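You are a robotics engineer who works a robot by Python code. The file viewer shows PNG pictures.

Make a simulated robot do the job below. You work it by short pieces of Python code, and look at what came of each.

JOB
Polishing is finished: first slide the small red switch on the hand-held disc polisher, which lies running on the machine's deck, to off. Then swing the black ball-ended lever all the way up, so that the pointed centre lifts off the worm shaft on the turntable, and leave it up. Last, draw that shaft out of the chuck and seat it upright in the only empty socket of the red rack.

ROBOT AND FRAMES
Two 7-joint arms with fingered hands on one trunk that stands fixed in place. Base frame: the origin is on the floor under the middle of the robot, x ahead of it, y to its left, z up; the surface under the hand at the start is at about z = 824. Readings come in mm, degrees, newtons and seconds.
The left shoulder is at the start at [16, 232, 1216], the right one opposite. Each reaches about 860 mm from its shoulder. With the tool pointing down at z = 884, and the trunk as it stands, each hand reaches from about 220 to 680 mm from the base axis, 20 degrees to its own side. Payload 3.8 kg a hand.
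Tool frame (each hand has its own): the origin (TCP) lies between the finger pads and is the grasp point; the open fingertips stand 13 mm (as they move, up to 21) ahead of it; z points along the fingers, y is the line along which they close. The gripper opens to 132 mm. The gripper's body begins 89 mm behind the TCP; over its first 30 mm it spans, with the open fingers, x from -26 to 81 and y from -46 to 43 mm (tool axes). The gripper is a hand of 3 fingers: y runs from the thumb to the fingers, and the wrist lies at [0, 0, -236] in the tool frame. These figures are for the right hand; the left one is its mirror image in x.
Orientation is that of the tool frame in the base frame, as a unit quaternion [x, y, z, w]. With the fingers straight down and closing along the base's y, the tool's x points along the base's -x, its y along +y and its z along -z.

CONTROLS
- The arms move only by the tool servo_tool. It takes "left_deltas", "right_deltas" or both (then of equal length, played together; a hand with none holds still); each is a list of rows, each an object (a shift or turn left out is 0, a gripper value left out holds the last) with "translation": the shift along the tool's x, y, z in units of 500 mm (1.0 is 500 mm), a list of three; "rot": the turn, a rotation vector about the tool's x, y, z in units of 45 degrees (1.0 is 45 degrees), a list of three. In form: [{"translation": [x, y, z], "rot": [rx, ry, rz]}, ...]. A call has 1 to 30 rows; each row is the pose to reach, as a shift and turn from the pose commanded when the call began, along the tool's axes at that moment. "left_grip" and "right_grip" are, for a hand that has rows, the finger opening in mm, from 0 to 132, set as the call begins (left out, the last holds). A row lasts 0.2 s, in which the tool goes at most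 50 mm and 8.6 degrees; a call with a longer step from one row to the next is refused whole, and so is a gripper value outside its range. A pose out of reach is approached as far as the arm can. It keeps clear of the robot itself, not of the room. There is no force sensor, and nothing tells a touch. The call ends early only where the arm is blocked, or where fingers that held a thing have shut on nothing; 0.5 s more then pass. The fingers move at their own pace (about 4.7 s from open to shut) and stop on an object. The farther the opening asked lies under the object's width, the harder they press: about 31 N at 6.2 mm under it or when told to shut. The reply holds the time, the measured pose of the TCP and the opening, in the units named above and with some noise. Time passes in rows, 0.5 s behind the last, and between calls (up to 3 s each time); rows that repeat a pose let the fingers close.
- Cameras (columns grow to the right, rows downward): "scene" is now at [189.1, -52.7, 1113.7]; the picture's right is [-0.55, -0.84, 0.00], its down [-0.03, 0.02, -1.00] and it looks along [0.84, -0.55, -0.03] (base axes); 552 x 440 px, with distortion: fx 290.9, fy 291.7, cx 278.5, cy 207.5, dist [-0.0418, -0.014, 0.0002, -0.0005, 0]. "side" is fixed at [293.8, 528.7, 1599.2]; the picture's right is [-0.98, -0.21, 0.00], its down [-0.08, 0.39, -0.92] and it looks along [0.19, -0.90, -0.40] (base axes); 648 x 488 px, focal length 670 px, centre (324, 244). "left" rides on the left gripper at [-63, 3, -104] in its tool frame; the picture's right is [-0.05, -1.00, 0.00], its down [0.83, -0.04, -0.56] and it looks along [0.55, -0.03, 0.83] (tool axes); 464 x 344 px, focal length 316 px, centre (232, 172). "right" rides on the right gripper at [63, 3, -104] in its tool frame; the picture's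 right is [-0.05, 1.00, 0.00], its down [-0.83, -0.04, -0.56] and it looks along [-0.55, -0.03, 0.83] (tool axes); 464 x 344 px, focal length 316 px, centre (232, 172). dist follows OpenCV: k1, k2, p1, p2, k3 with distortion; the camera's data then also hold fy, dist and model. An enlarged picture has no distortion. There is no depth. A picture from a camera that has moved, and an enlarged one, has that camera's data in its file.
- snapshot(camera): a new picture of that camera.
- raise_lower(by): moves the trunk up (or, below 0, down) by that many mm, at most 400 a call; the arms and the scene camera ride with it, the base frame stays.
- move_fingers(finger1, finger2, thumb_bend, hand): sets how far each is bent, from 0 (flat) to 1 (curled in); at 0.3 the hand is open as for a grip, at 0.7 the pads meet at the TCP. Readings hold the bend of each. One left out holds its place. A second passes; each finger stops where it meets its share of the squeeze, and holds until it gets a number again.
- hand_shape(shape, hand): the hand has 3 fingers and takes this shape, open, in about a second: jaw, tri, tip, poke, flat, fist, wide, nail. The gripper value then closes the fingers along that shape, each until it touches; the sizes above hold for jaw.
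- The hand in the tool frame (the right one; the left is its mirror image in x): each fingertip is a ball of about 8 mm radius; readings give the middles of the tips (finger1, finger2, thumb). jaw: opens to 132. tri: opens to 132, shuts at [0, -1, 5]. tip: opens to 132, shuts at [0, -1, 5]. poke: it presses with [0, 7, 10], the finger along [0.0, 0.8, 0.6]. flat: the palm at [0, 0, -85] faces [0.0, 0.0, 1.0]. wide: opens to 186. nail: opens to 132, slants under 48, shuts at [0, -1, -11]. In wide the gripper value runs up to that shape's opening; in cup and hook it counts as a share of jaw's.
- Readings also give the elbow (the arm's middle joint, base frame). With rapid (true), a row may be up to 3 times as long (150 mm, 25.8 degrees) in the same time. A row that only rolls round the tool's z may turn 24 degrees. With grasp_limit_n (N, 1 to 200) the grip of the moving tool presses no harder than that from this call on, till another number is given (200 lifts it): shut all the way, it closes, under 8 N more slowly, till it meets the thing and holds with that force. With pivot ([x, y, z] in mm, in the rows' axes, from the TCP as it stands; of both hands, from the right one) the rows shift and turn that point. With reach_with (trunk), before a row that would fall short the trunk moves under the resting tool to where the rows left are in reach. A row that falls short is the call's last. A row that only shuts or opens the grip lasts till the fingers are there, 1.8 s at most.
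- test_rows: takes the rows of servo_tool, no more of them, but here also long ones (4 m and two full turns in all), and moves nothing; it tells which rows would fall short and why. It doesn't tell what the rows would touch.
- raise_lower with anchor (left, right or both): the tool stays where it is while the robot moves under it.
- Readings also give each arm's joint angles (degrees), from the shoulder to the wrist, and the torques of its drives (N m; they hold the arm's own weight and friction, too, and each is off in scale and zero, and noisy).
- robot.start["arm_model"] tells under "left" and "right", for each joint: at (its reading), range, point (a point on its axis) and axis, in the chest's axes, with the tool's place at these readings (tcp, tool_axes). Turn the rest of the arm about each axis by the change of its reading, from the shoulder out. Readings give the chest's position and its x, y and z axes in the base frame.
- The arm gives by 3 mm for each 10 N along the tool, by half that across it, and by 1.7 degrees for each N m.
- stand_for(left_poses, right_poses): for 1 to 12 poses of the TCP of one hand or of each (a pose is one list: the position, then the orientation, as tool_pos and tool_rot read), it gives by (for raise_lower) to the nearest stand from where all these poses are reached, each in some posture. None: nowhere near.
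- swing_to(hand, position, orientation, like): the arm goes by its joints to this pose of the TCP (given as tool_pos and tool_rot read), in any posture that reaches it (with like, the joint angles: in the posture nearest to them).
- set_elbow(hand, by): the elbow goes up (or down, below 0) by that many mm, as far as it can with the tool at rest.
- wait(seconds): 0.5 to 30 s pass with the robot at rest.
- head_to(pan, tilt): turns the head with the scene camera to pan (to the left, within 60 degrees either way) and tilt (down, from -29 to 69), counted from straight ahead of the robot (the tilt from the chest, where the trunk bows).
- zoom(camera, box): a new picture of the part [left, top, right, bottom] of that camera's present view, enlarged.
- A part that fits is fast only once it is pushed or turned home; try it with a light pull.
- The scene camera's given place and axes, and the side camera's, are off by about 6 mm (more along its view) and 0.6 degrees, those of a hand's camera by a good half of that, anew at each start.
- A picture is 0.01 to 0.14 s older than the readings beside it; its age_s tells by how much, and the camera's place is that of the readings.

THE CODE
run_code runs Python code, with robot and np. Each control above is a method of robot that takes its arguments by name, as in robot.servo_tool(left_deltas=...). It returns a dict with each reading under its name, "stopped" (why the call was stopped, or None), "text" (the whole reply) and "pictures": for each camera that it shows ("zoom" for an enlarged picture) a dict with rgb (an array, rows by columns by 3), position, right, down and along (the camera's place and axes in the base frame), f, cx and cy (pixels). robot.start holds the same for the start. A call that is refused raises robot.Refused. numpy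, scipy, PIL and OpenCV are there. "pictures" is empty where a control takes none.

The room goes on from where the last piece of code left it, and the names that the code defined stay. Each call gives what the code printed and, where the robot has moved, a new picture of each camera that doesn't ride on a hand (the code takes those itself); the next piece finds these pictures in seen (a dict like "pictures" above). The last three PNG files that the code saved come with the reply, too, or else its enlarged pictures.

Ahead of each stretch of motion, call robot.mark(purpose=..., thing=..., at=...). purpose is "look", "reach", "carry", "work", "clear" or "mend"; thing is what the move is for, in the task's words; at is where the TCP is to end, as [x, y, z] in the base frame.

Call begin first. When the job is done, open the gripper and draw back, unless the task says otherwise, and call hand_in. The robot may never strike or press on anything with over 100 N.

Request:
begin()

```text
The code runs in /workdir/runs/start0.
time: 0.0
left_tool_pos: [303.5, 6.7, 1396.2]
left_tool_rot: [0.0, 1.0, 0.0, 0.001]
left_opening: 132.2
left_shape: jaw
left_bend: [0.3, 0.3, 0.3]
left_fingertips: [[-11.7, 73.8, 4.5], [12.3, 74.6, 4.6], [0.5, -75.4, 4.2]]
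left_joint angles: [151.1, 39.8, -83.4, 65.3, -38.1, 115.2, -20.5]
left_joint torques: [10.95, 3.32, 3.86, -3.48, -0.1, -0.04, 0.02]
left_elbow: [196.0, 243.5, 1484.7]
right_tool_pos: [310.9, -310.7, 1398.1]
right_tool_rot: [0.001, 1.0, 0.0, 0.0]
right_opening: 131.8
right_shape: jaw
right_bend: [0.3, 0.3, 0.3]
right_fingertips: [[12.4, 74.1, 4.5], [-13.1, 73.9, 4.9], [0.4, -75.0, 4.0]]
right_joint angles: [163.3, 6.2, 112.2, 78.8, 36.0, 115.2, 34.7]
right_joint torques: [7.04, 2.52, -4.87, -2.55, -0.01, 0.12, 0.11]
right_elbow: [149.2, -108.6, 1485.4]
trunk travel left (down, up): [-482.0, 0.0]
chest position: [-18.0, 0.4, 1184.1]
chest axes: [[0.9927, 0.0, -0.121], [0.0, 1.0, 0.0], [0.121, 0.0, 0.9927]]
head pan, tilt: [-33.1, 1.8]
at 0 s; pictures: scene, side
```

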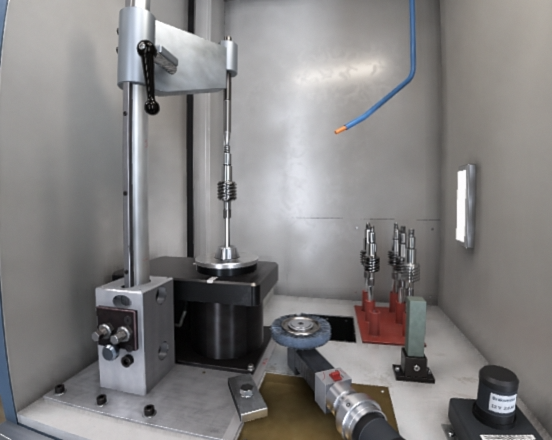

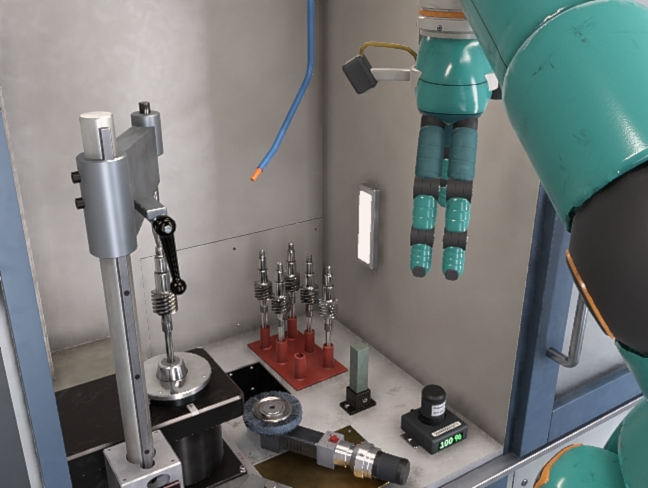

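```python
import json
from PIL import Image
print({k:v for k,v in robot.start.items() if k not in('pictures','text')})
for c,p in robot.start['pictures'].items():
    print(c,{k:v for k,v in p.items() if k!='rgb'})
def save(p,name,s=1):
    im=Image.fromarray(p['rgb'].astype(np.uint8))
    if s!=1: im=im.resize((int(im.width*s),int(im.height*s)),Image.LANCZOS)
    im.save(name)
S0=robot.start['pictures']
l=robot.snapshot(camera='left'); r=robot.snapshot(camera='right')
save(l['pictures']['left'],'l.png',2); save(r['pictures']['right'],'r.png',2)
L0=l['pictures']['left']; R0=r['pictures']['right']
save(S0['scene'],'s.png',2)
```

```text
{'stopped': None, 'time': 0.0, 'left_tool_pos': [303.5, 6.7, 1396.2], 'left_tool_rot': [0.0, 1.0, 0.0, 0.001], 'left_opening': 132.2, 'left_shape': 'jaw', 'left_bend': [0.3, 0.3, 0.3], 'left_fingertips': [[-11.7, 73.8, 4.5], [12.3, 74.6, 4.6], [0.5, -75.4, 4.2]], 'left_joint angles': [151.1, 39.8, -83.4, 65.3, -38.1, 115.2, -20.5], 'left_joint torques': [10.95, 3.32, 3.86, -3.48, -0.1, -0.04, 0.02], 'left_elbow': [196.0, 243.5, 1484.7], 'right_tool_pos': [310.9, -310.7, 1398.1], 'right_tool_rot': [0.001, 1.0, 0.0, 0.0], 'right_opening': 131.8, 'right_shape': 'jaw', 'right_bend': [0.3, 0.3, 0.3], 'right_fingertips': [[12.4, 74.1, 4.5], [-13.1, 73.9, 4.9], [0.4, -75.0, 4.0]], 'right_joint angles': [163.3, 6.2, 112.2, 78.8, 36.0, 115.2, 34.7], 'right_joint torques': [7.04, 2.52, -4.87, -2.55, -0.01, 0.12, 0.11], 'right_elbow': [149.2, -108.6, 1485.4], 'trunk travel left (down, up)': [-482.0, 0.0], 'chest position': [-18.0, 0.4, 1184.1], 'chest axes': [[0.9927, 0.0, -0.121], [0.0, 1.0, 0.0], [0.121, 0.0, 0.9927]], 'head pan, tilt': [-33.1, 1.8], 'arm_model': {'left': {'at': [151.11, 39.77, -83.39, 65.35, -38.1, 115.16, -20.45], 'range': [[-66.0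, 170.0], [-23.0, 147.0], [-147.0, 147.0], [2.0, 144.0], [-164.0, 164.0], [-115.0, 115.0], [-172.0, 172.0]], 'point': [[20.0, 173.9, 0.0], [29.9, 231.6, 36.5], [73.0, 244.0, 122.2], [176.1, 243.5, 325.1], [212.1, 178.5, 391.6], [265.1, 6.9, 485.0], [271.8, 6.9, 430.4]], 'axis': [[0.0, -0.9553, -0.2955], [-0.8756, -0.1428, 0.4615], [-0.4461, -0.128, -0.8858], [0.8911, 0.0289, -0.4529], [-0.262, 0.8476, -0.4614], [0.9299, 0.3497, 0.1143], [-0.1223, 0.0009, 0.9925]], 'slides': [False, False, False, False, False, False, False], 'tcp': [294.0, 6.7, 250.4], 'tool_axes': [[-0.9925, -0.0003, -0.1223], [-0.0001, 1.0, -0.0009], [0.1223, -0.0009, -0.9925]]}, 'right': {'at': [163.31, 6.15, 112.19, 78.78, 35.95, 115.16, 34.67], 'range': [[-66.0, 170.0], [-23.0, 147.0], [-147.0, 147.0], [2.0, 144.0], [-164.0, 164.0], [-115.0, 115.0], [-172.0, 172.0]], 'point': [[20.0, -173.9, 0.0], [25.9, -231.1, 38.1], [53.1, -186.6, 119.5], [129.0, -107.7, 319.1], [178.6, -160.3, 387.8], [271.6, -310.9, 485.9], [278.2, -311.0, 431.3]], 'axis': [[0.0, -0.9553, 0.2955], [0.9578, -0.0849, -0.2744], [0.282, 0.4607, 0.8416], [0.8661, 0.2551, -0.4298], [0.4597, -0.7442, 0.4846], [0.8164, 0.569, 0.0993], [0.121, -0.0004, -0.9927]], 'slides': [False, False, False, False, False, False, False], 'tcp': [300.2, -311.0, 251.3], 'tool_axes': [[-0.9926, -0.0001, -0.121], [-0.0001, 1.0, -0.0004], [0.121, -0.0004, -0.9927]]}}}
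scene {'position': array([ 189.1,  -52.7, 1113.7]), 'right': array([-0.5462, -0.8377,  0.    ]), 'down': array([-0.027 ,  0.0176, -0.9995]), 'along': array([ 0.8372, -0.5459, -0.0322]), 'f': 290.9, 'cx': 278.5, 'cy': 207.5, 'fy': 291.7, 'dist': array([-0.0418, -0.014 ,  0.0002, -0.0005,  0.    ]), 'model': 'radial', 'age_s': 0.102}
right {'position': array([ 245.8, -308.6, 1499.8]), 'right': array([ 5.290e-02,  9.986e-01, -6.000e-04]), 'down': array([ 0.8306, -0.0437,  0.5553]), 'along': array([ 0.5544, -0.0299, -0.8317]), 'f': 315.6, 'cx': 232.0, 'cy': 172.0, 'age_s': 0.122}
left {'position': array([ 367. ,   10.8, 1500.8]), 'right': array([ 0.0537, -0.9985,  0.0019]), 'down': array([-0.8312, -0.0436,  0.5543]), 'along': array([-0.5534, -0.0314, -0.8324]), 'f': 315.6, 'cx': 232.0, 'cy': 172.0, 'age_s': 0.134}
side {'position': array([ 293.8,  528.7, 1599.2]), 'right': array([-0.9778, -0.2097,  0.    ]), 'down': array([-0.0834,  0.3889, -0.9175]), 'along': array([ 0.1924, -0.8971, -0.3978]), 'f': 670.4, 'cx': 324.0, 'cy': 244.0, 'age_s': 0.126}
at 2 s; pictures: l.png, r.png, s.png
```

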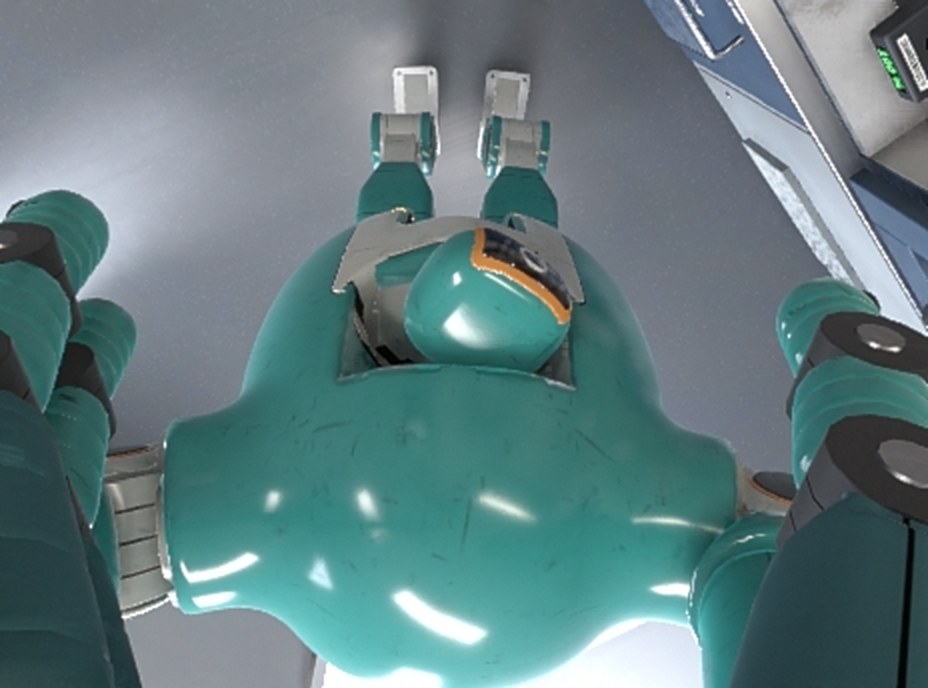

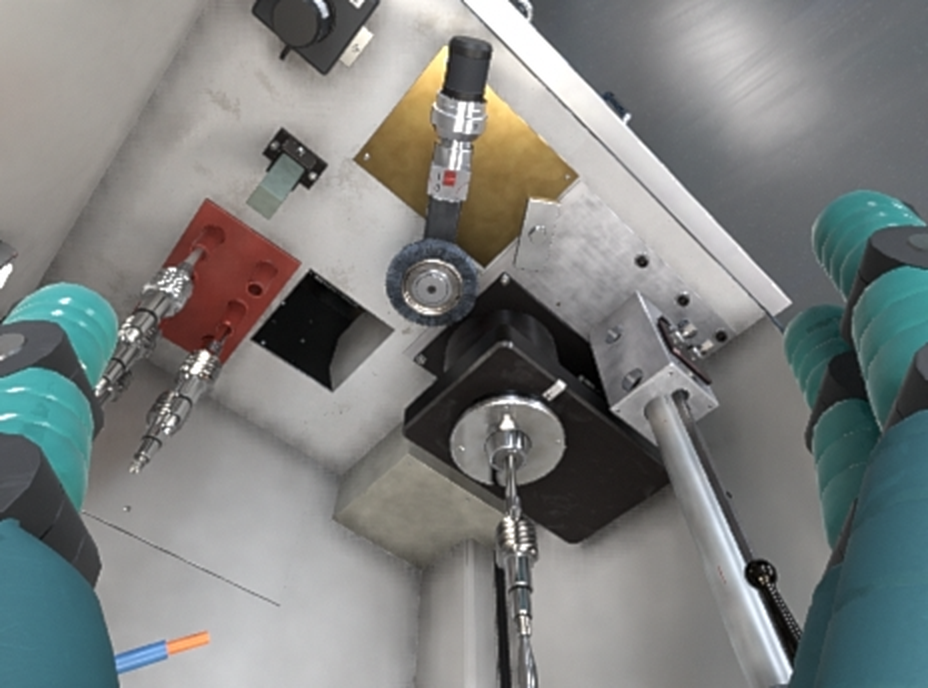

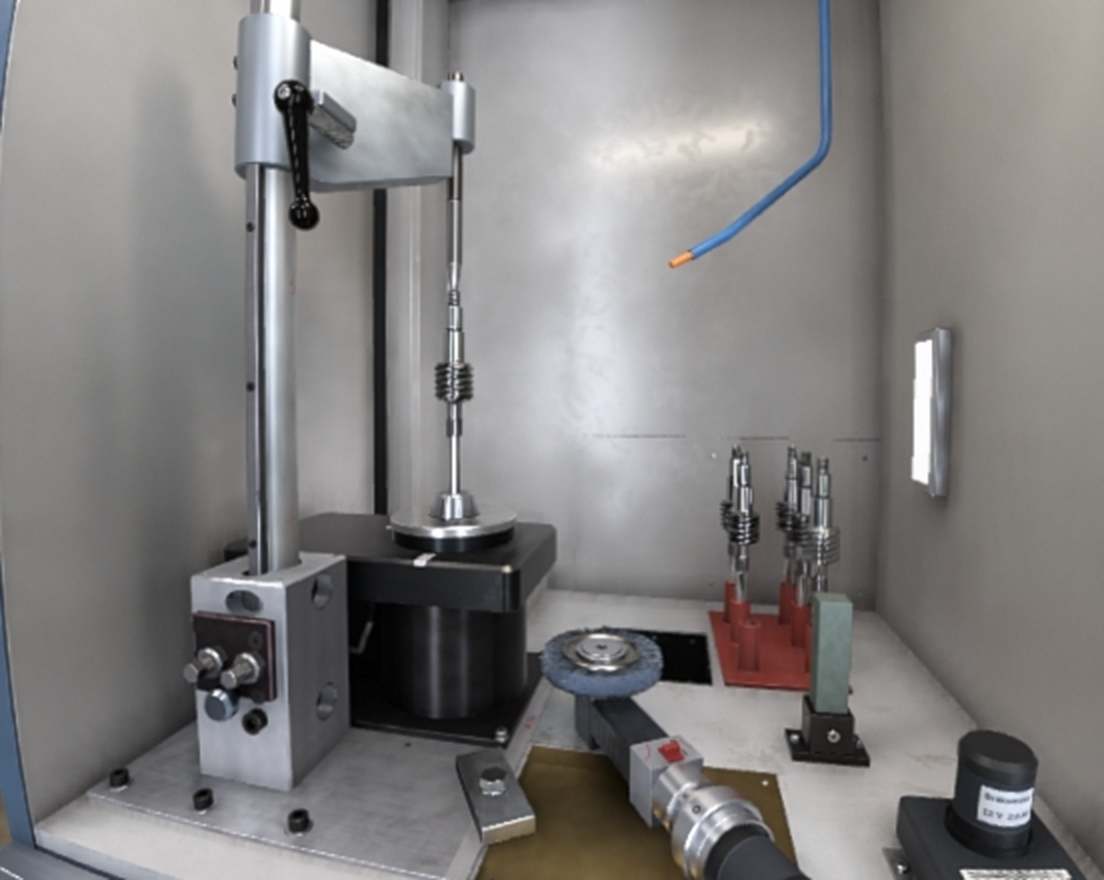

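```python
Z={}
def zoom(cam,box,name):
    z=robot.zoom(camera=cam,box=list(box))['pictures']['zoom']
    Z[name]=z; save(z,name+'.png')
    print(name,z['rgb'].shape,{k:(np.round(v,4).tolist() if not isinstance(v,str) else v) for k,v in z.items() if k!='rgb'})
    return z
zoom('right',(195,60,255,115),'r_sw');
zoom('scene',(300,350,380,414),'s_sw');
zoom('side',(290,410,380,478),'d_sw');
```

```text
r_sw (344, 464, 3) {'position': [245.8, -308.6, 1499.8], 'right': [0.053, 0.9986, -0.0006], 'down': [0.8306, -0.0437, 0.5553], 'along': [0.5544, -0.03, -0.8317], 'f': 1973.9, 'cx': 275.8, 'cy': 700.5, 'age_s': 0.134}
s_sw (443, 552, 3) {'position': [189.1, -52.8, 1113.7], 'right': [-0.5462, -0.8377, 0.0], 'down': [-0.027, 0.0176, -0.9995], 'along': [0.8372, -0.5459, -0.0322], 'f': 1854.1, 'cx': -128.7, 'cy': -916.1, 'age_s': 0.108}
d_sw (488, 648, 3) {'position': [293.8, 528.7, 1599.2], 'right': [-0.9778, -0.2097, 0.0], 'down': [-0.0834, 0.3889, -0.9175], 'along': [0.1924, -0.8971, -0.3978], 'f': 4811.0, 'cx': 245.1, 'cy': -1191.3, 'age_s': 0.103}
at 5 s; pictures: r_sw.png, s_sw.png, d_sw.png
```

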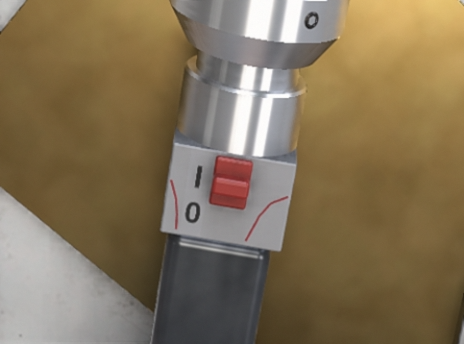

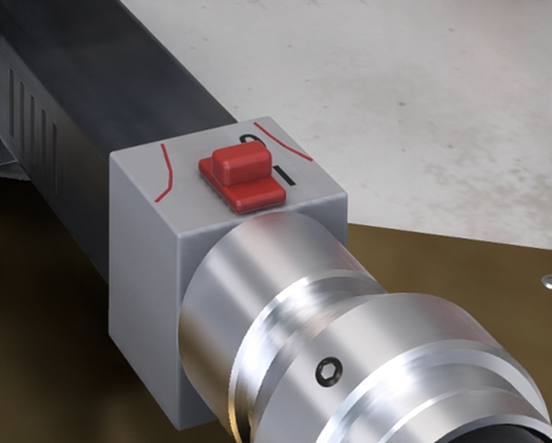

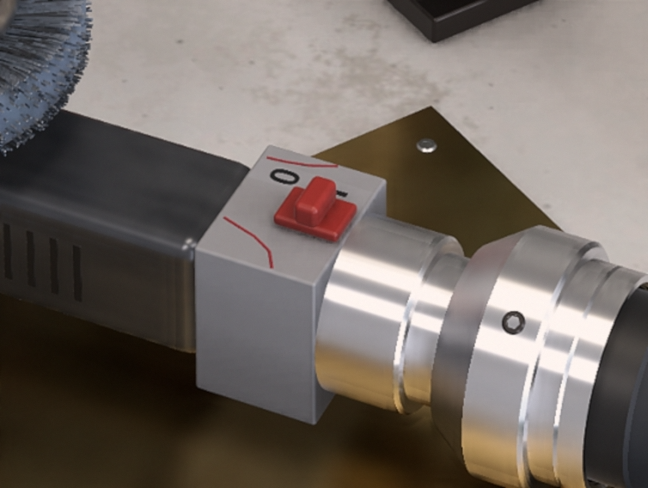

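```python
import cv2
from scipy.spatial.transform import Rotation as Rot
np.set_printoptions(precision=2,suppress=True,linewidth=160)
def ray(p,uv):
    u,v=uv
    if 'dist' in p and p.get('dist') is not None:
        K=np.array([[p['f'],0,p['cx']],[0,p.get('fy',p['f']),p['cy']],[0,0,1]])
        x,y=cv2.undistortPoints(np.array([[[u,v]]],float),K,np.array(p['dist']))[0,0]
    else:
        x=(u-p['cx'])/p['f']; y=(v-p['cy'])/p.get('fy',p['f'])
    d=x*np.array(p['right'])+y*np.array(p['down'])+np.array(p['along'])
    return np.array(p['position'],float),d/np.linalg.norm(d)
def proj(p,X):
    d=np.array(X,float)-p['position']
    x=d@p['right']/(d@p['along']); y=d@p['down']/(d@p['along'])
    if 'dist' in p:
        k1,k2,p1,p2,k3=p['dist']; r2=x*x+y*y; f=1+k1*r2+k2*r2*r2
        x,y=x*f+2*p1*x*y+p2*(r2+2*x*x), y*f+p1*(r2+2*y*y)+2*p2*x*y
    return np.array([p['cx']+p['f']*x,p['cy']+p.get('fy',p['f'])*y])
def tri(*obs,verbose=True):
    A=np.zeros((3,3));b=np.zeros(3);rs=[]
    for p,uv in obs:
        if isinstance(p,str): p=Z[p]
        o,d=ray(p,uv);M=np.eye(3)-np.outer(d,d);A+=M;b+=M@o;rs.append((o,M))
    X=np.linalg.solve(A,b)
    if verbose: print(X,'res',[round(float(np.linalg.norm(M@(X-o))),1) for o,M in rs])
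    return X
def onz(p,uv,z):
    if isinstance(p,str): p=Z[p]
    o,d=ray(p,uv); return o+d*(z-o[2])/d[2]
c1=tri(('r_sw',(283,250)),('s_sw',(109,153)),('d_sw',(196,248)))
c2=tri(('r_sw',(161,232)),('s_sw',(268,116)),('d_sw',(269,145)))
c3=tri(('r_sw',(174,143)),('s_sw',(347,193)),('d_sw',(386,181)))
c4=tri(('r_sw',(296,163)),('s_sw',(180,236)),('d_sw',(316,284)))
nub=tri(('r_sw',(231,186)),('s_sw',(241,150)),('d_sw',(317,190)))
zoom('scene',(100,0,260,128),'s_lv');
zoom('side',(60,90,260,310),'d_lv');
zoom('right',(340,250,440,344),'r_lv');
```

```text
[ 488.33 -316.13  868.41] res [3.8, 5.5, 2.1]
[ 480.38 -356.41  867.12] res [3.8, 5.8, 2.4]
[ 451.12 -349.83  867.13] res [3.8, 5.6, 2.1]
[ 459.47 -310.44  868.05] res [3.9, 5.6, 2.0]
[ 463.51 -331.67  876.4 ] res [4.2, 5.9, 2.0]
s_lv (443, 552, 3) {'position': [189.1, -52.8, 1113.7], 'right': [-0.5462, -0.8377, 0.0], 'down': [-0.027, 0.0176, -0.9995], 'along': [0.8372, -0.5459, -0.0322], 'f': 925.0, 'cx': 605.4, 'cy': 695.8, 'age_s': 0.121}
d_lv (488, 648, 3) {'position': [293.8, 528.7, 1599.2], 'right': [-0.9778, -0.2097, 0.0], 'down': [-0.0834, 0.3889, -0.9175], 'along': [0.1924, -0.8971, -0.3978], 'f': 1487.0, 'cx': 687.8, 'cy': 341.6, 'age_s': 0.104}
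r_lv (344, 464, 3) {'position': [245.8, -308.6, 1499.8], 'right': [0.053, 0.9986, -0.0006], 'down': [0.8306, -0.0437, 0.5552], 'along': [0.5544, -0.03, -0.8317], 'f': 1155.0, 'cx': -346.2, 'cy': -285.4, 'age_s': 0.131}
at 7 s; pictures: s_lv.png, d_lv.png, r_lv.png
```

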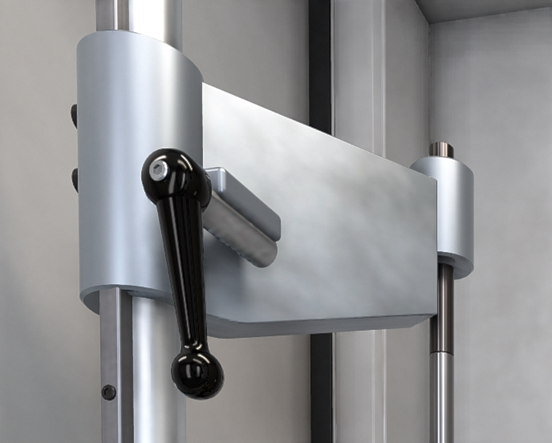

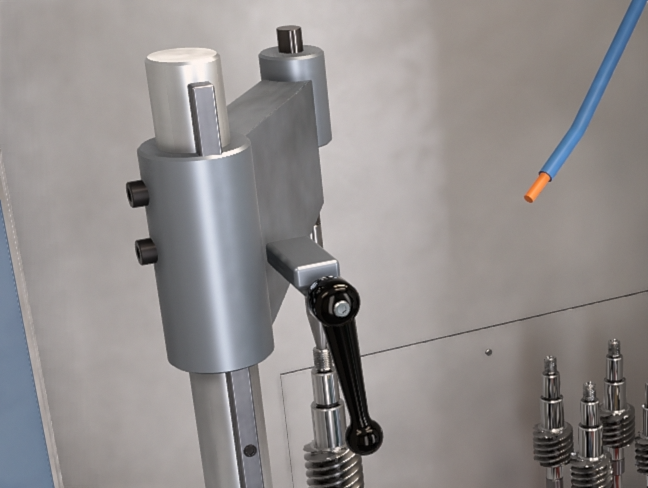

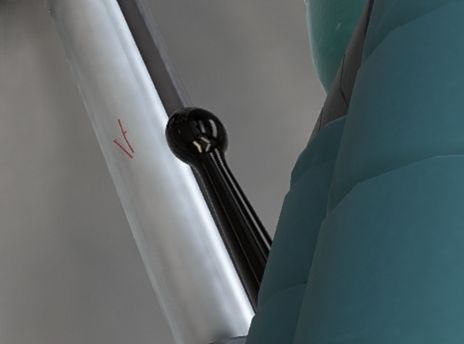

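```python
ball=tri(('s_lv',(197,373)),('d_lv',(364,437)),('r_lv',(196,136)))
hub=tri(('s_lv',(171,177)),('d_lv',(335,301)))
screw=tri(('s_lv',(158,170)),('d_lv',(342,309)))
zoom('scene',(150,130,310,290),'s_sh');
zoom('side',(100,220,260,410),'d_sh');
zoom('right',(190,180,330,344),'r_sh');
```

```text
[ 613.8  -128.07 1236.56] res [4.2, 2.0, 3.8]
[ 615.24 -115.94 1317.93] res [1.2, 1.2]
[ 609.02 -110.21 1316.39] res [1.2, 1.2]
s_sh (443, 552, 3) {'position': [189.1, -52.8, 1113.7], 'right': [-0.5462, -0.8377, 0.0], 'down': [-0.027, 0.0176, -0.9995], 'along': [0.8372, -0.5459, -0.0322], 'f': 797.3, 'cx': 410.9, 'cy': 214.4, 'age_s': 0.119}
d_sh (488, 648, 3) {'position': [293.8, 528.7, 1599.2], 'right': [-0.9778, -0.2097, 0.0], 'down': [-0.0834, 0.3889, -0.9175], 'along': [0.1924, -0.8971, -0.3978], 'f': 1721.8, 'cx': 693.9, 'cy': 61.6, 'age_s': 0.118}
r_sh (344, 464, 3) {'position': [245.8, -308.6, 1499.8], 'right': [0.053, 0.9986, -0.0006], 'down': [0.8306, -0.0438, 0.5552], 'along': [0.5544, -0.03, -0.8317], 'f': 662.0, 'cx': 173.3, 'cy': -16.8, 'age_s': 0.106}
at 10 s; pictures: s_sh.png, d_sh.png, r_sh.png
```

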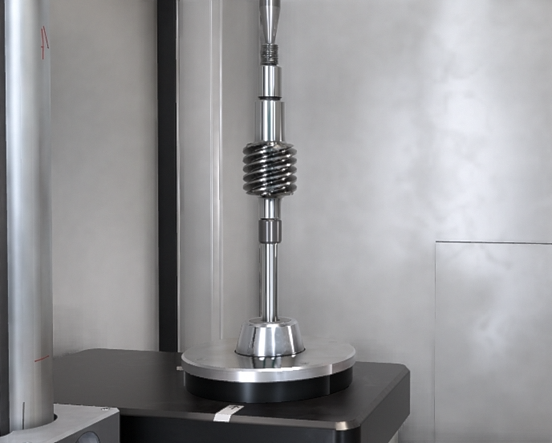

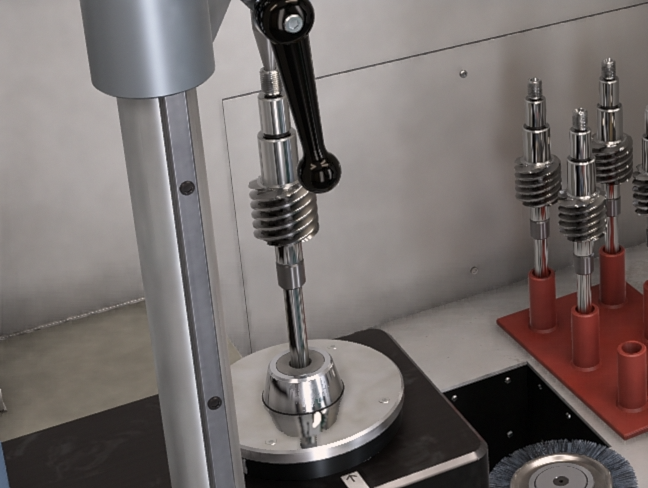

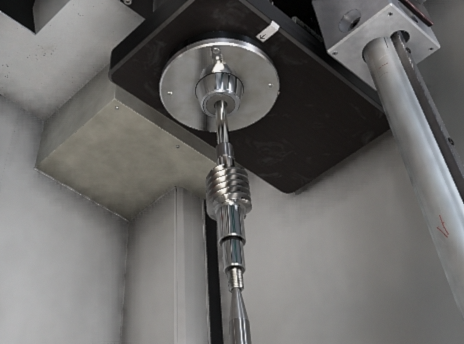

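```python
zoom('scene',(320,210,480,360),'s_rk');
zoom('side',(220,230,400,400),'d_rk');
zoom('right',(30,85,180,240),'r_rk');
```

```text
s_rk (443, 552, 3) {'position': [189.1, -52.8, 1113.7], 'right': [-0.5462, -0.8377, 0.0], 'down': [-0.027, 0.0176, -0.9995], 'along': [0.8372, -0.5459, -0.0322], 'f': 822.9, 'cx': -81.3, 'cy': -7.2, 'age_s': 0.117}
d_rk (488, 648, 3) {'position': [293.8, 528.7, 1599.2], 'right': [-0.9778, -0.2097, 0.0], 'down': [-0.0834, 0.3889, -0.9175], 'along': [0.1924, -0.8971, -0.3978], 'f': 1924.4, 'cx': 364.2, 'cy': 40.2, 'age_s': 0.126}
r_rk (344, 464, 3) {'position': [245.8, -308.6, 1499.8], 'right': [0.053, 0.9986, -0.0006], 'down': [0.8306, -0.0437, 0.5552], 'along': [0.5544, -0.03, -0.8317], 'f': 700.4, 'cx': 513.9, 'cy': 193.1, 'age_s': 0.12}
at 11 s; pictures: s_rk.png, d_rk.png, r_rk.png
```

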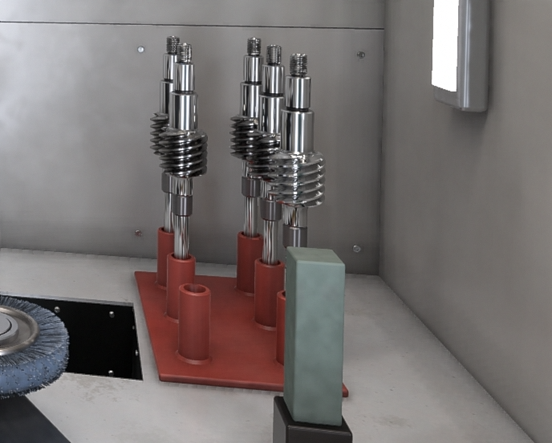

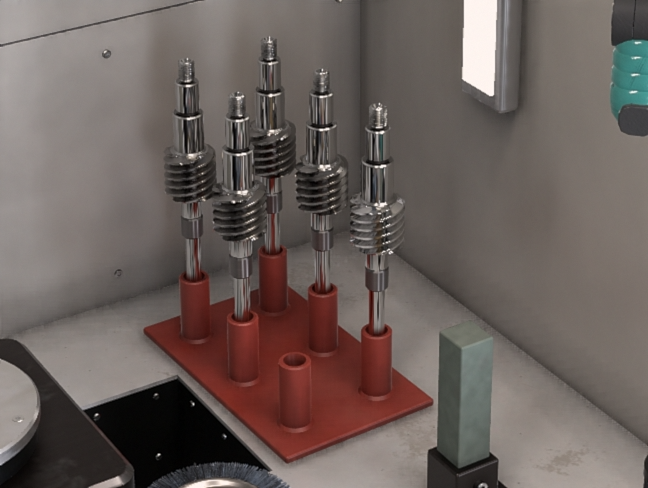

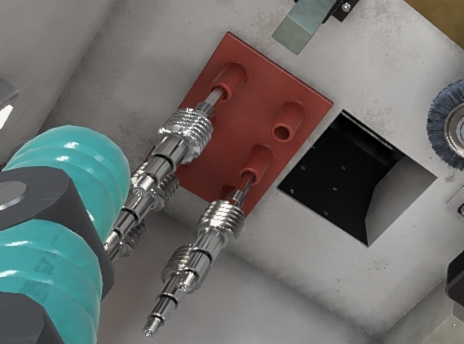

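```python
print('socket'); sock=tri(('s_rk',(195,289)),('d_rk',(294,360)),('r_rk',(282,132)))
print('rack corners'); rk1=tri(('s_rk',(160,377)),('d_rk',(287,458)),('r_rk',(333,104)))
rk2=tri(('s_rk',(348,391)),('d_rk',(433,401)),('r_rk',(228,32)))
rk3=tri(('s_rk',(135,272)),('d_rk',(144,329)))
print('shaft tops')
t1=tri(('s_rk',(185,44)),('d_rk',(237,94)),('r_rk',(150,332)))
t2=tri(('s_rk',(298,55)),('d_rk',(378,105)))
t3=tri(('s_rk',(274,46)),('d_rk',(321,70)))
t4=tri(('s_rk',(254,39)),('d_rk',(268,38)))
t5=tri(('s_rk',(173,38)),('d_rk',(186,60)))
print('socket tops')
k1=tri(('s_rk',(181,257)),('d_rk',(243,317)),('r_rk',(248,175)))
k2=tri(('d_rk',(376,331)),('r_rk',(221,91)))
print('chuck'); chuck=tri(('s_sh',(269,321)),('d_sh',(300,364)),('r_sh',(219,101)))
print('shaft top'); stop=tri(('s_sh',(269,45)),('d_sh',(270,70)),('r_sh',(236,287)))
print('worm'); worm=tri(('s_sh',(270,169)),('d_sh',(284,211)),('r_sh',(228,188)))
print('green top'); gt=tri(('s_rk',(315,256)),('d_rk',(467,334)))
print('nozzle'); nz=tri((S0['scene'],(335,132)),(S0['side'],(252,180)),(R0,(104,319)))
nz2=tri((S0['scene'],(412,77)),(S0['side'],(308,82)))
print('lamp'); tri((S0['scene'],(461,171)),(S0['side'],(361,190)));
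zoom('side',(330,0,530,300),'d_hand');
save(S0['side'],'d.png',2)
```

```text
socket
[ 578.89 -559.41  873.28] res [6.1, 2.4, 4.1]
rack corners
[ 574.83 -517.64  821.16] res [6.6, 3.2, 3.8]
[ 490.26 -608.76  820.43] res [5.7, 2.6, 3.6]
[ 711.55 -634.95  831.74] res [2.3, 2.3]
shaft tops
[ 651.26 -637.69 1048.52] res [8.1, 22.8, 21.2]
[ 527.33 -595.79 1052.62] res [2.5, 2.5]
[ 577.06 -642.6  1052.52] res [2.5, 2.5]
[ 626.97 -689.07 1052.21] res [2.6, 2.6]
[ 672.59 -638.65 1052.4 ] res [2.8, 2.8]
socket tops
[ 628.68 -606.78  872.96] res [7.4, 3.0, 5.0]
[ 530.11 -613.56  869.3 ] res [0.2, 0.2]
chuck
[ 712.74 -282.4  1018.13] res [7.3, 1.7, 6.1]
shaft top
[ 712.32 -281.91 1213.38] res [5.8, 2.7, 4.6]
worm
[ 711.27 -281.35 1125.06] res [5.9, 1.8, 5.3]
green top
[ 447.16 -485.99  954.09] res [2.1, 2.1]
nozzle
[ 640.64 -498.55 1252.96] res [6.5, 4.3, 5.4]
[ 576.76 -666.16 1387.63] res [3.3, 3.3]
lamp
[ 485.61 -710.03 1171.96] res [0.6, 0.6]
d_hand (488, 648, 3) {'position': [293.8, 528.7, 1599.2], 'right': [-0.9778, -0.2097, 0.0], 'down': [-0.0834, 0.3889, -0.9175], 'along': [0.1924, -0.8971, -0.3978], 'f': 1090.5, 'cx': 151.6, 'cy': 396.9, 'age_s': 0.1}
at 13 s; pictures: d_hand.png, d.png
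```

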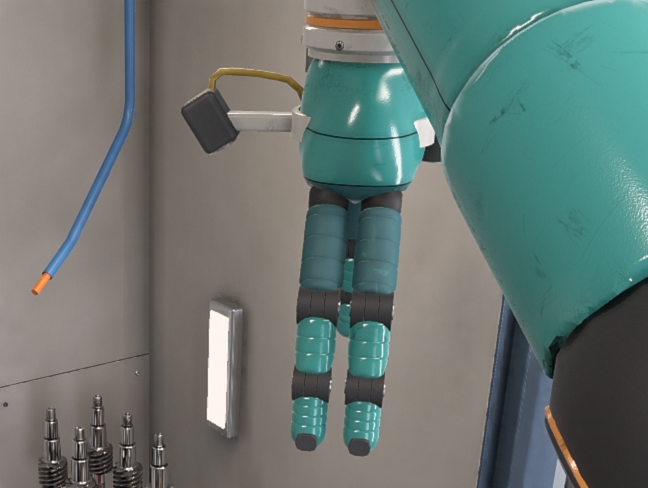

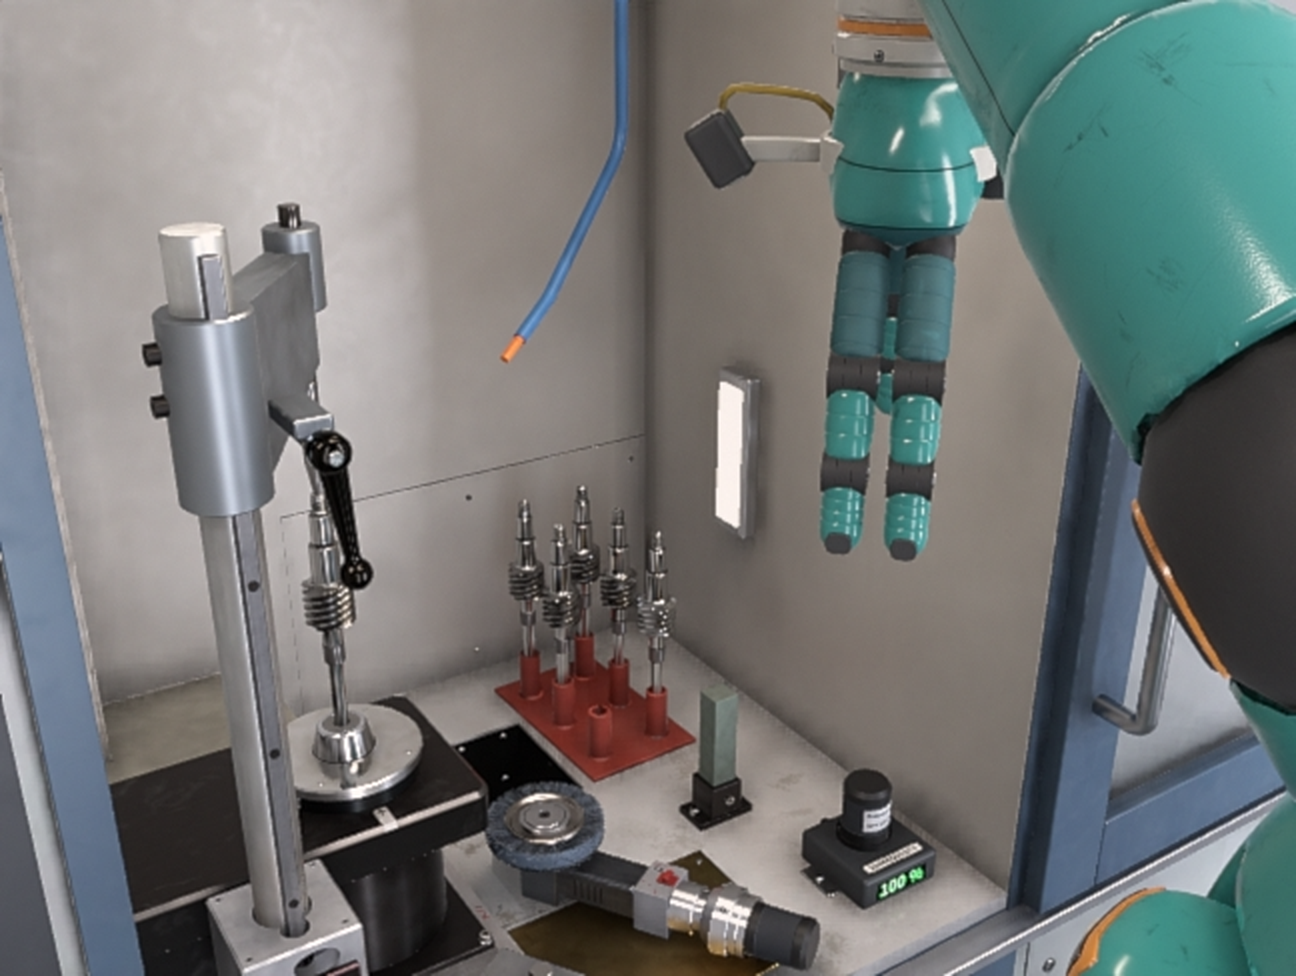

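```python
zoom('right',(100,0,220,110),'r_a');
zoom('scene',(360,280,552,440),'s_a');
zoom('side',(320,330,520,488),'d_a');
```

```text
r_a (344, 464, 3) {'position': [245.8, -308.6, 1499.8], 'right': [0.053, 0.9986, -0.0006], 'down': [0.8306, -0.0437, 0.5552], 'along': [0.5544, -0.03, -0.8317], 'f': 987.0, 'cx': 457.2, 'cy': 537.9, 'age_s': 0.105}
s_a (443, 552, 3) {'position': [189.1, -52.8, 1113.7], 'right': [-0.5462, -0.8377, 0.0], 'down': [-0.027, 0.0176, -0.9995], 'along': [0.8372, -0.5459, -0.0322], 'f': 642.9, 'cx': -171.3, 'cy': -160.8, 'age_s': 0.128}
d_a (488, 648, 3) {'position': [293.8, 528.7, 1599.2], 'right': [-0.9778, -0.2097, 0.0], 'down': [-0.0834, 0.3889, -0.9175], 'along': [0.1924, -0.8971, -0.3978], 'f': 2070.6, 'cx': 27.5, 'cy': -265.6, 'age_s': 0.127}
at 15 s; pictures: r_a.png, s_a.png, d_a.png
```

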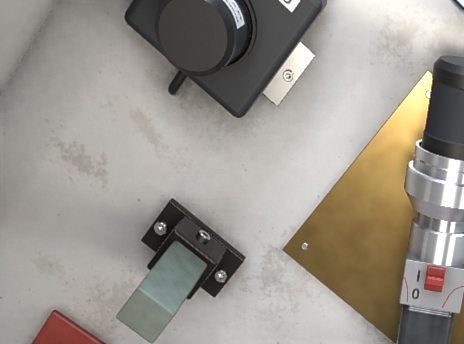

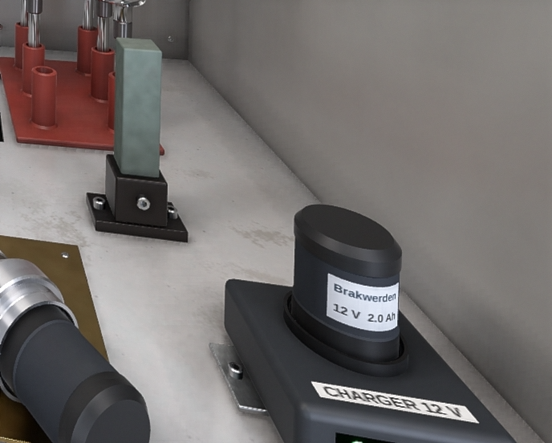

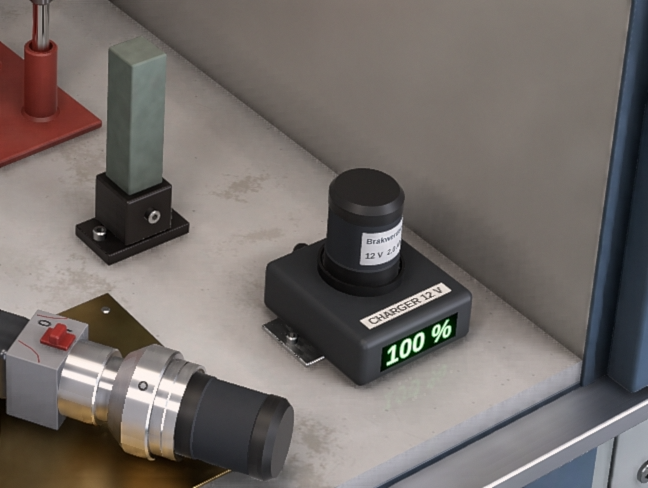

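```python
zoom('right',(185,110,365,250),'r_b');
zoom('scene',(90,230,340,420),'s_b');
zoom('side',(90,330,310,488),'d_b');
```

```text
r_b (344, 464, 3) {'position': [245.8, -308.6, 1499.8], 'right': [0.053, 0.9986, -0.0006], 'down': [0.8306, -0.0437, 0.5552], 'along': [0.5544, -0.0299, -0.8317], 'f': 775.5, 'cx': 126.3, 'cy': 152.3, 'age_s': 0.103}
s_b (443, 552, 3) {'position': [189.1, -52.8, 1113.7], 'right': [-0.5462, -0.8377, 0.0], 'down': [-0.027, 0.0176, -0.9995], 'along': [0.8372, -0.5459, -0.0322], 'f': 608.5, 'cx': 419.0, 'cy': -38.0, 'age_s': 0.116}
d_b (488, 648, 3) {'position': [293.8, 528.7, 1599.2], 'right': [-0.9778, -0.2097, 0.0], 'down': [-0.0834, 0.3889, -0.9175], 'along': [0.1924, -0.8971, -0.3978], 'f': 1974.6, 'cx': 689.2, 'cy': -230.7, 'age_s': 0.122}
at 16 s; pictures: r_b.png, s_b.png, d_b.png
```

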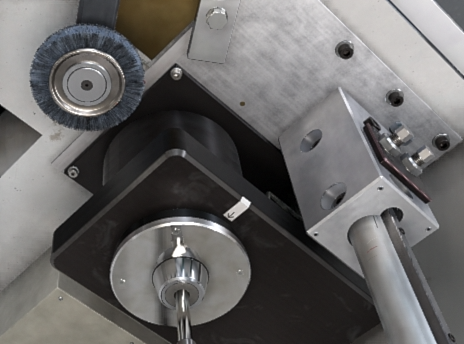

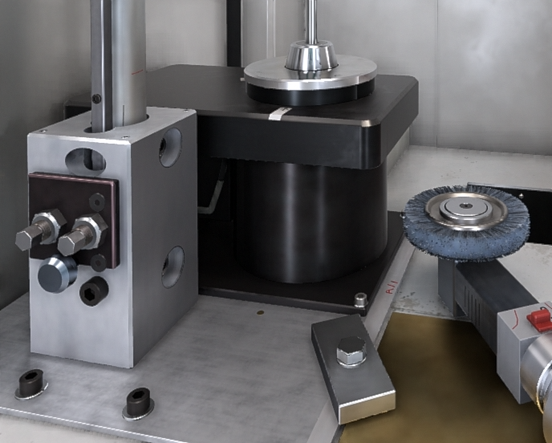

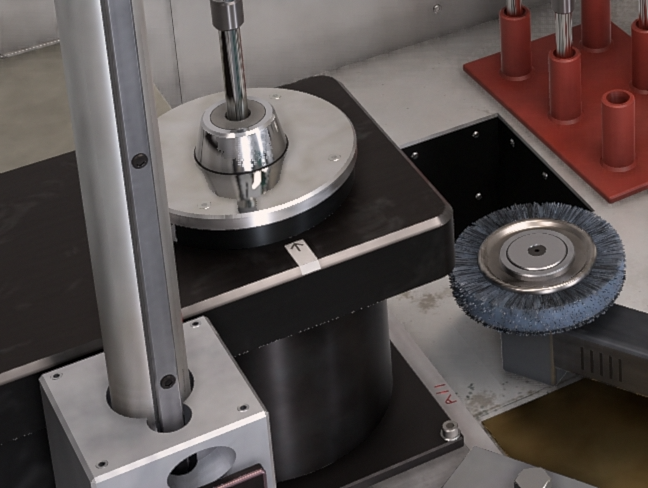

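```python
from scipy.optimize import least_squares
Z['s0']=S0['scene'];Z['d0']=S0['side'];Z['r0']=R0;Z['l0']=L0
OBS={
'c1':[('r_sw',(283,250)),('s_sw',(109,153)),('d_sw',(196,248))],
'c2':[('r_sw',(161,232)),('s_sw',(268,116)),('d_sw',(269,145))],
'c3':[('r_sw',(174,143)),('s_sw',(347,193)),('d_sw',(386,181))],
'c4':[('r_sw',(296,163)),('s_sw',(180,236)),('d_sw',(316,284))],
'pscrew':[('r_sw',(311.5,20)),('s_sw',(329,372)),('d_sw',(513,322))],
'nub':[('r_sw',(231,186)),('s_sw',(241,149)),('d_sw',(317,189))],
'ball':[('s_lv',(197,373)),('d_lv',(364,437)),('r_lv',(196,136))],
'hub':[('s_lv',(171,177)),('d_lv',(335,301))],
'hscrew':[('s_lv',(158,170)),('d_lv',(342,309))],
'keyscrew':[('s_lv',(108.5,392)),('d_lv',(250,451))],
'sock':[('s_rk',(195,289)),('d_rk',(294,360)),('r_rk',(282,132))],
'rk1':[('s_rk',(160,377)),('d_rk',(287,458)),('r_rk',(333,104))],
'rk2':[('s_rk',(348,391)),('d_rk',(433,401)),('r_rk',(228,32))],
'chuck':[('s_sh',(269,321)),('d_b',(237,113)),('r_b',(182,292))],
'w1':[('s_rk',(140,49)),('d_rk',(107,54))],
'w2':[('s_rk',(138,233)),('d_rk',(118,273))],
'gscrew':[('r_a',(204,235)),('s_a',(144,204)),('d_a',(154,217))],
'gscrew2':[('r_a',(221,277)),('s_a',(99,200)),('d_a',(99,230))],
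'brass':[('r_a',(305,246)),('s_a',(65,255)),('d_a',(105,310))],
'brassc':[('r_a',(283,249)),('s_a',(78,246)),('d_a',(107,293))],
'chscrew':[('r_a',(288,76)),('s_a',(235,367)),('d_a',(292,335))],
'disc':[('r_b',(87,85)),('s_b',(466,206)),('d_b',(537,250))],
'bscrew':[('r_b',(176,73)),('s_b',(361,296)),('d_b',(450,426))],
'blk1':[('r_b',(381,177)),('s_b',(128,141)),('d_b',(266,412))],
'blk2':[('r_b',(438,227)),('s_b',(28,134)),('d_b',(40,375))],
'blk3':[('r_b',(306,234)),('s_b',(195,110)),('d_b',(204,316))],
'keyscrew2':[('s_b',(96.5,98)),('d_b',(167.5,381.5))],
}
def pose(rd,h): return np.array(rd[h+'_tool_pos'],float),Rot.from_quat(rd[h+'_tool_rot']).as_matrix()
pl,Rl=pose(robot.start,'left')
KNOWN=[('d_hand',(308,433),pl+Rl@[-12,74.2,4.5],1.5),('d_hand',(361,438),pl+Rl@[12,74.2,4.5],1.5)]
CAMS='sdrl'; CORR={c:np.zeros(6) for c in CAMS}
def cor(name,C=None):
    p=dict(Z[name]); c=(C or CORR)[name[0]]
    M=np.array([p['right'],p['down'],p['along']]).T
    p['position']=p['position']+M@c[:3]
    M=M@Rot.from_rotvec(np.radians(c[3:])).as_matrix()
    p['right'],p['down'],p['along']=M.T
    return p
def T(*obs,verbose=True): return tri(*[(cor(n),uv) for n,uv in obs],verbose=verbose)
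PRI={'s':[4,4,6,.4,.4,.4],'d':[4,4,6,.4,.4,.4],'r':[2,2,3,.22,.22,.22],'l':[2,2,3,.22,.22,.22]}
def bundle(show=True):
    global CORR,PT
    names=list(OBS)
    x0=np.concatenate([CORR[c] for c in CAMS]+[T(*OBS[n],verbose=False) for n in names])
    def res(x,rep=False):
        C={c:x[6*i:6*i+6] for i,c in enumerate(CAMS)}
        cache={}
        def g(n):
            if n not in cache: cache[n]=cor(n,C)
            return cache[n]
        r=[C[c]/PRI[c] for c in CAMS]
        for i,n in enumerate(names):
            X=x[24+3*i:27+3*i]
            for pn,uv in OBS[n]:
                p=g(pn); mm=((X-p['position'])@p['along'])/p['f']
                e=(proj(p,X)-uv)*mm; r.append(e/np.hypot(mm*0.8,0.4))
                if rep and np.linalg.norm(e)>1.2: print('  ',n,pn,e)
        for pn,uv,X,s in KNOWN:
            p=g(pn); mm=((X-p['position'])@p['along'])/p['f']
            e=(proj(p,X)-uv)*mm; r.append(e/s)
            if rep: print('  known',pn,e)
        return np.concatenate(r)
    s=least_squares(res,x0,loss='soft_l1',f_scale=2)
    res(s.x,show)
    CORR={c:s.x[6*i:6*i+6] for i,c in enumerate(CAMS)}
    PT={n:s.x[24+3*i:27+3*i] for i,n in enumerate(names)}
    if show:
        for c in CAMS: print(c,CORR[c])
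        for n in PT: print(n,PT[n])
bundle()
print('right front corner',onz(cor('d_a'),(582,378),822))
print('left front corner',onz(cor('s0'),(18,413),822),onz(cor('r0'),(395,151),822))
print('front edge',onz(cor('r0'),(247,0),822),onz(cor('r0'),(231,0),822))
print('far right corner',onz(cor('s_rk'),(380,275),822))
print('battery top',T(('r_a',(196,33)),('s_a',(347,226)),('d_a',(367,187))))
print('polisher end',T(('r_a',(452,60)),('d_a',(283,402))))
print('quill top',T(('s_lv',(441,144)),('d_lv',(289,28))))
print('quill housing top',T(('s_lv',(441,163)),('d_lv',(291,52))))
print('col top',onz(cor('d_lv'),(183,55),1450))
print('stop bar',T(('s_lv',(219,167)),('d_lv',(337,262))),T(('s_lv',(280,219)),('d_lv',(306,237))))
```

```text
chuck r_b [0.29 1.17]
   blk2 r_b [-4.86 15.43]
   blk2 s_b [-0.77 -2.49]
   blk2 d_b [ 1.01 44.92]
   blk3 r_b [ 0.68 -1.49]
  known d_hand [0.31 0.29]
  known d_hand [0.84 0.36]
s [ 7.28 -0.55  1.15 -0.01  0.13 -0.27]
d [ 2.89 -1.08 -1.77  0.09 -0.1  -0.25]
r [ 1.75 -1.61  1.43 -0.07  0.05  0.05]
l [ 0.  0.  0.  0. -0.  0.]
c1 [ 484.15 -316.92  872.3 ]
c2 [ 476.03 -356.5   871.53]
c3 [ 446.85 -349.73  871.94]
c4 [ 455.34 -311.07  872.3 ]
pscrew [ 409.65 -304.23  875.83]
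nub [ 459.29 -332.    880.99]
ball [ 611.67 -131.06 1236.96]
hub [ 616.45 -122.55 1318.04]
hscrew [ 610.14 -116.77 1316.47]
keyscrew [ 663.25 -102.5  1236.78]
sock [ 574.06 -557.65  877.79]
rk1 [ 569.69 -516.23  826.09]
rk2 [ 485.24 -604.85  827.15]
chuck [ 709.9  -283.93 1020.32]
w1 [ 747.2  -690.1  1032.94]
w2 [ 748.7  -692.34  847.45]
gscrew [ 431.57 -482.98  847.92]
gscrew2 [ 464.29 -480.46  835.  ]
brass [ 449.6  -421.75  824.31]
brassc [ 451.04 -437.33  823.93]
chscrew [ 342.07 -416.66  829.45]
disc [ 570.97 -358.25  901.29]
bscrew [ 598.28 -277.27  838.83]
blk1 [ 625.35 -117.55  981.22]
blk2 [705.17 -61.71 976.89]
blk3 [ 682.15 -173.94  980.52]
keyscrew2 [ 663.29 -102.53 1003.8 ]
right front corner [ 182.57 -424.93  822.  ]
left front corner [669.72  46.11 822.  ] [656.25  74.42 822.  ]
front edge [ 308.3  -281.42  822.  ] [ 306.69 -311.58  822.  ]
far right corner [ 592.96 -853.37  822.  ]
[ 307.18 -449.03  912.16] res [0.6, 0.3, 0.8]
battery top [ 307.18 -449.03  912.16]
[ 335.86 -314.35  869.57] res [3.0, 3.0]
polisher end [ 335.86 -314.35  869.57]
[ 708.04 -282.38 1422.21] res [0.9, 0.9]
quill top [ 708.04 -282.38 1422.21]
[ 706.65 -280.94 1409.18] res [2.1, 2.1]
quill housing top [ 706.65 -280.94 1409.18]
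col top [ 661.98  -85.94 1450.  ]
[ 623.39 -142.87 1331.26] res [0.0, 0.0]
[ 656.96 -176.9  1330.97] res [0.2, 0.2]
stop bar [ 623.39 -142.87 1331.26] [ 656.96 -176.9  1330.97]
at 16 s; pictures: none, as the robot has not moved
```

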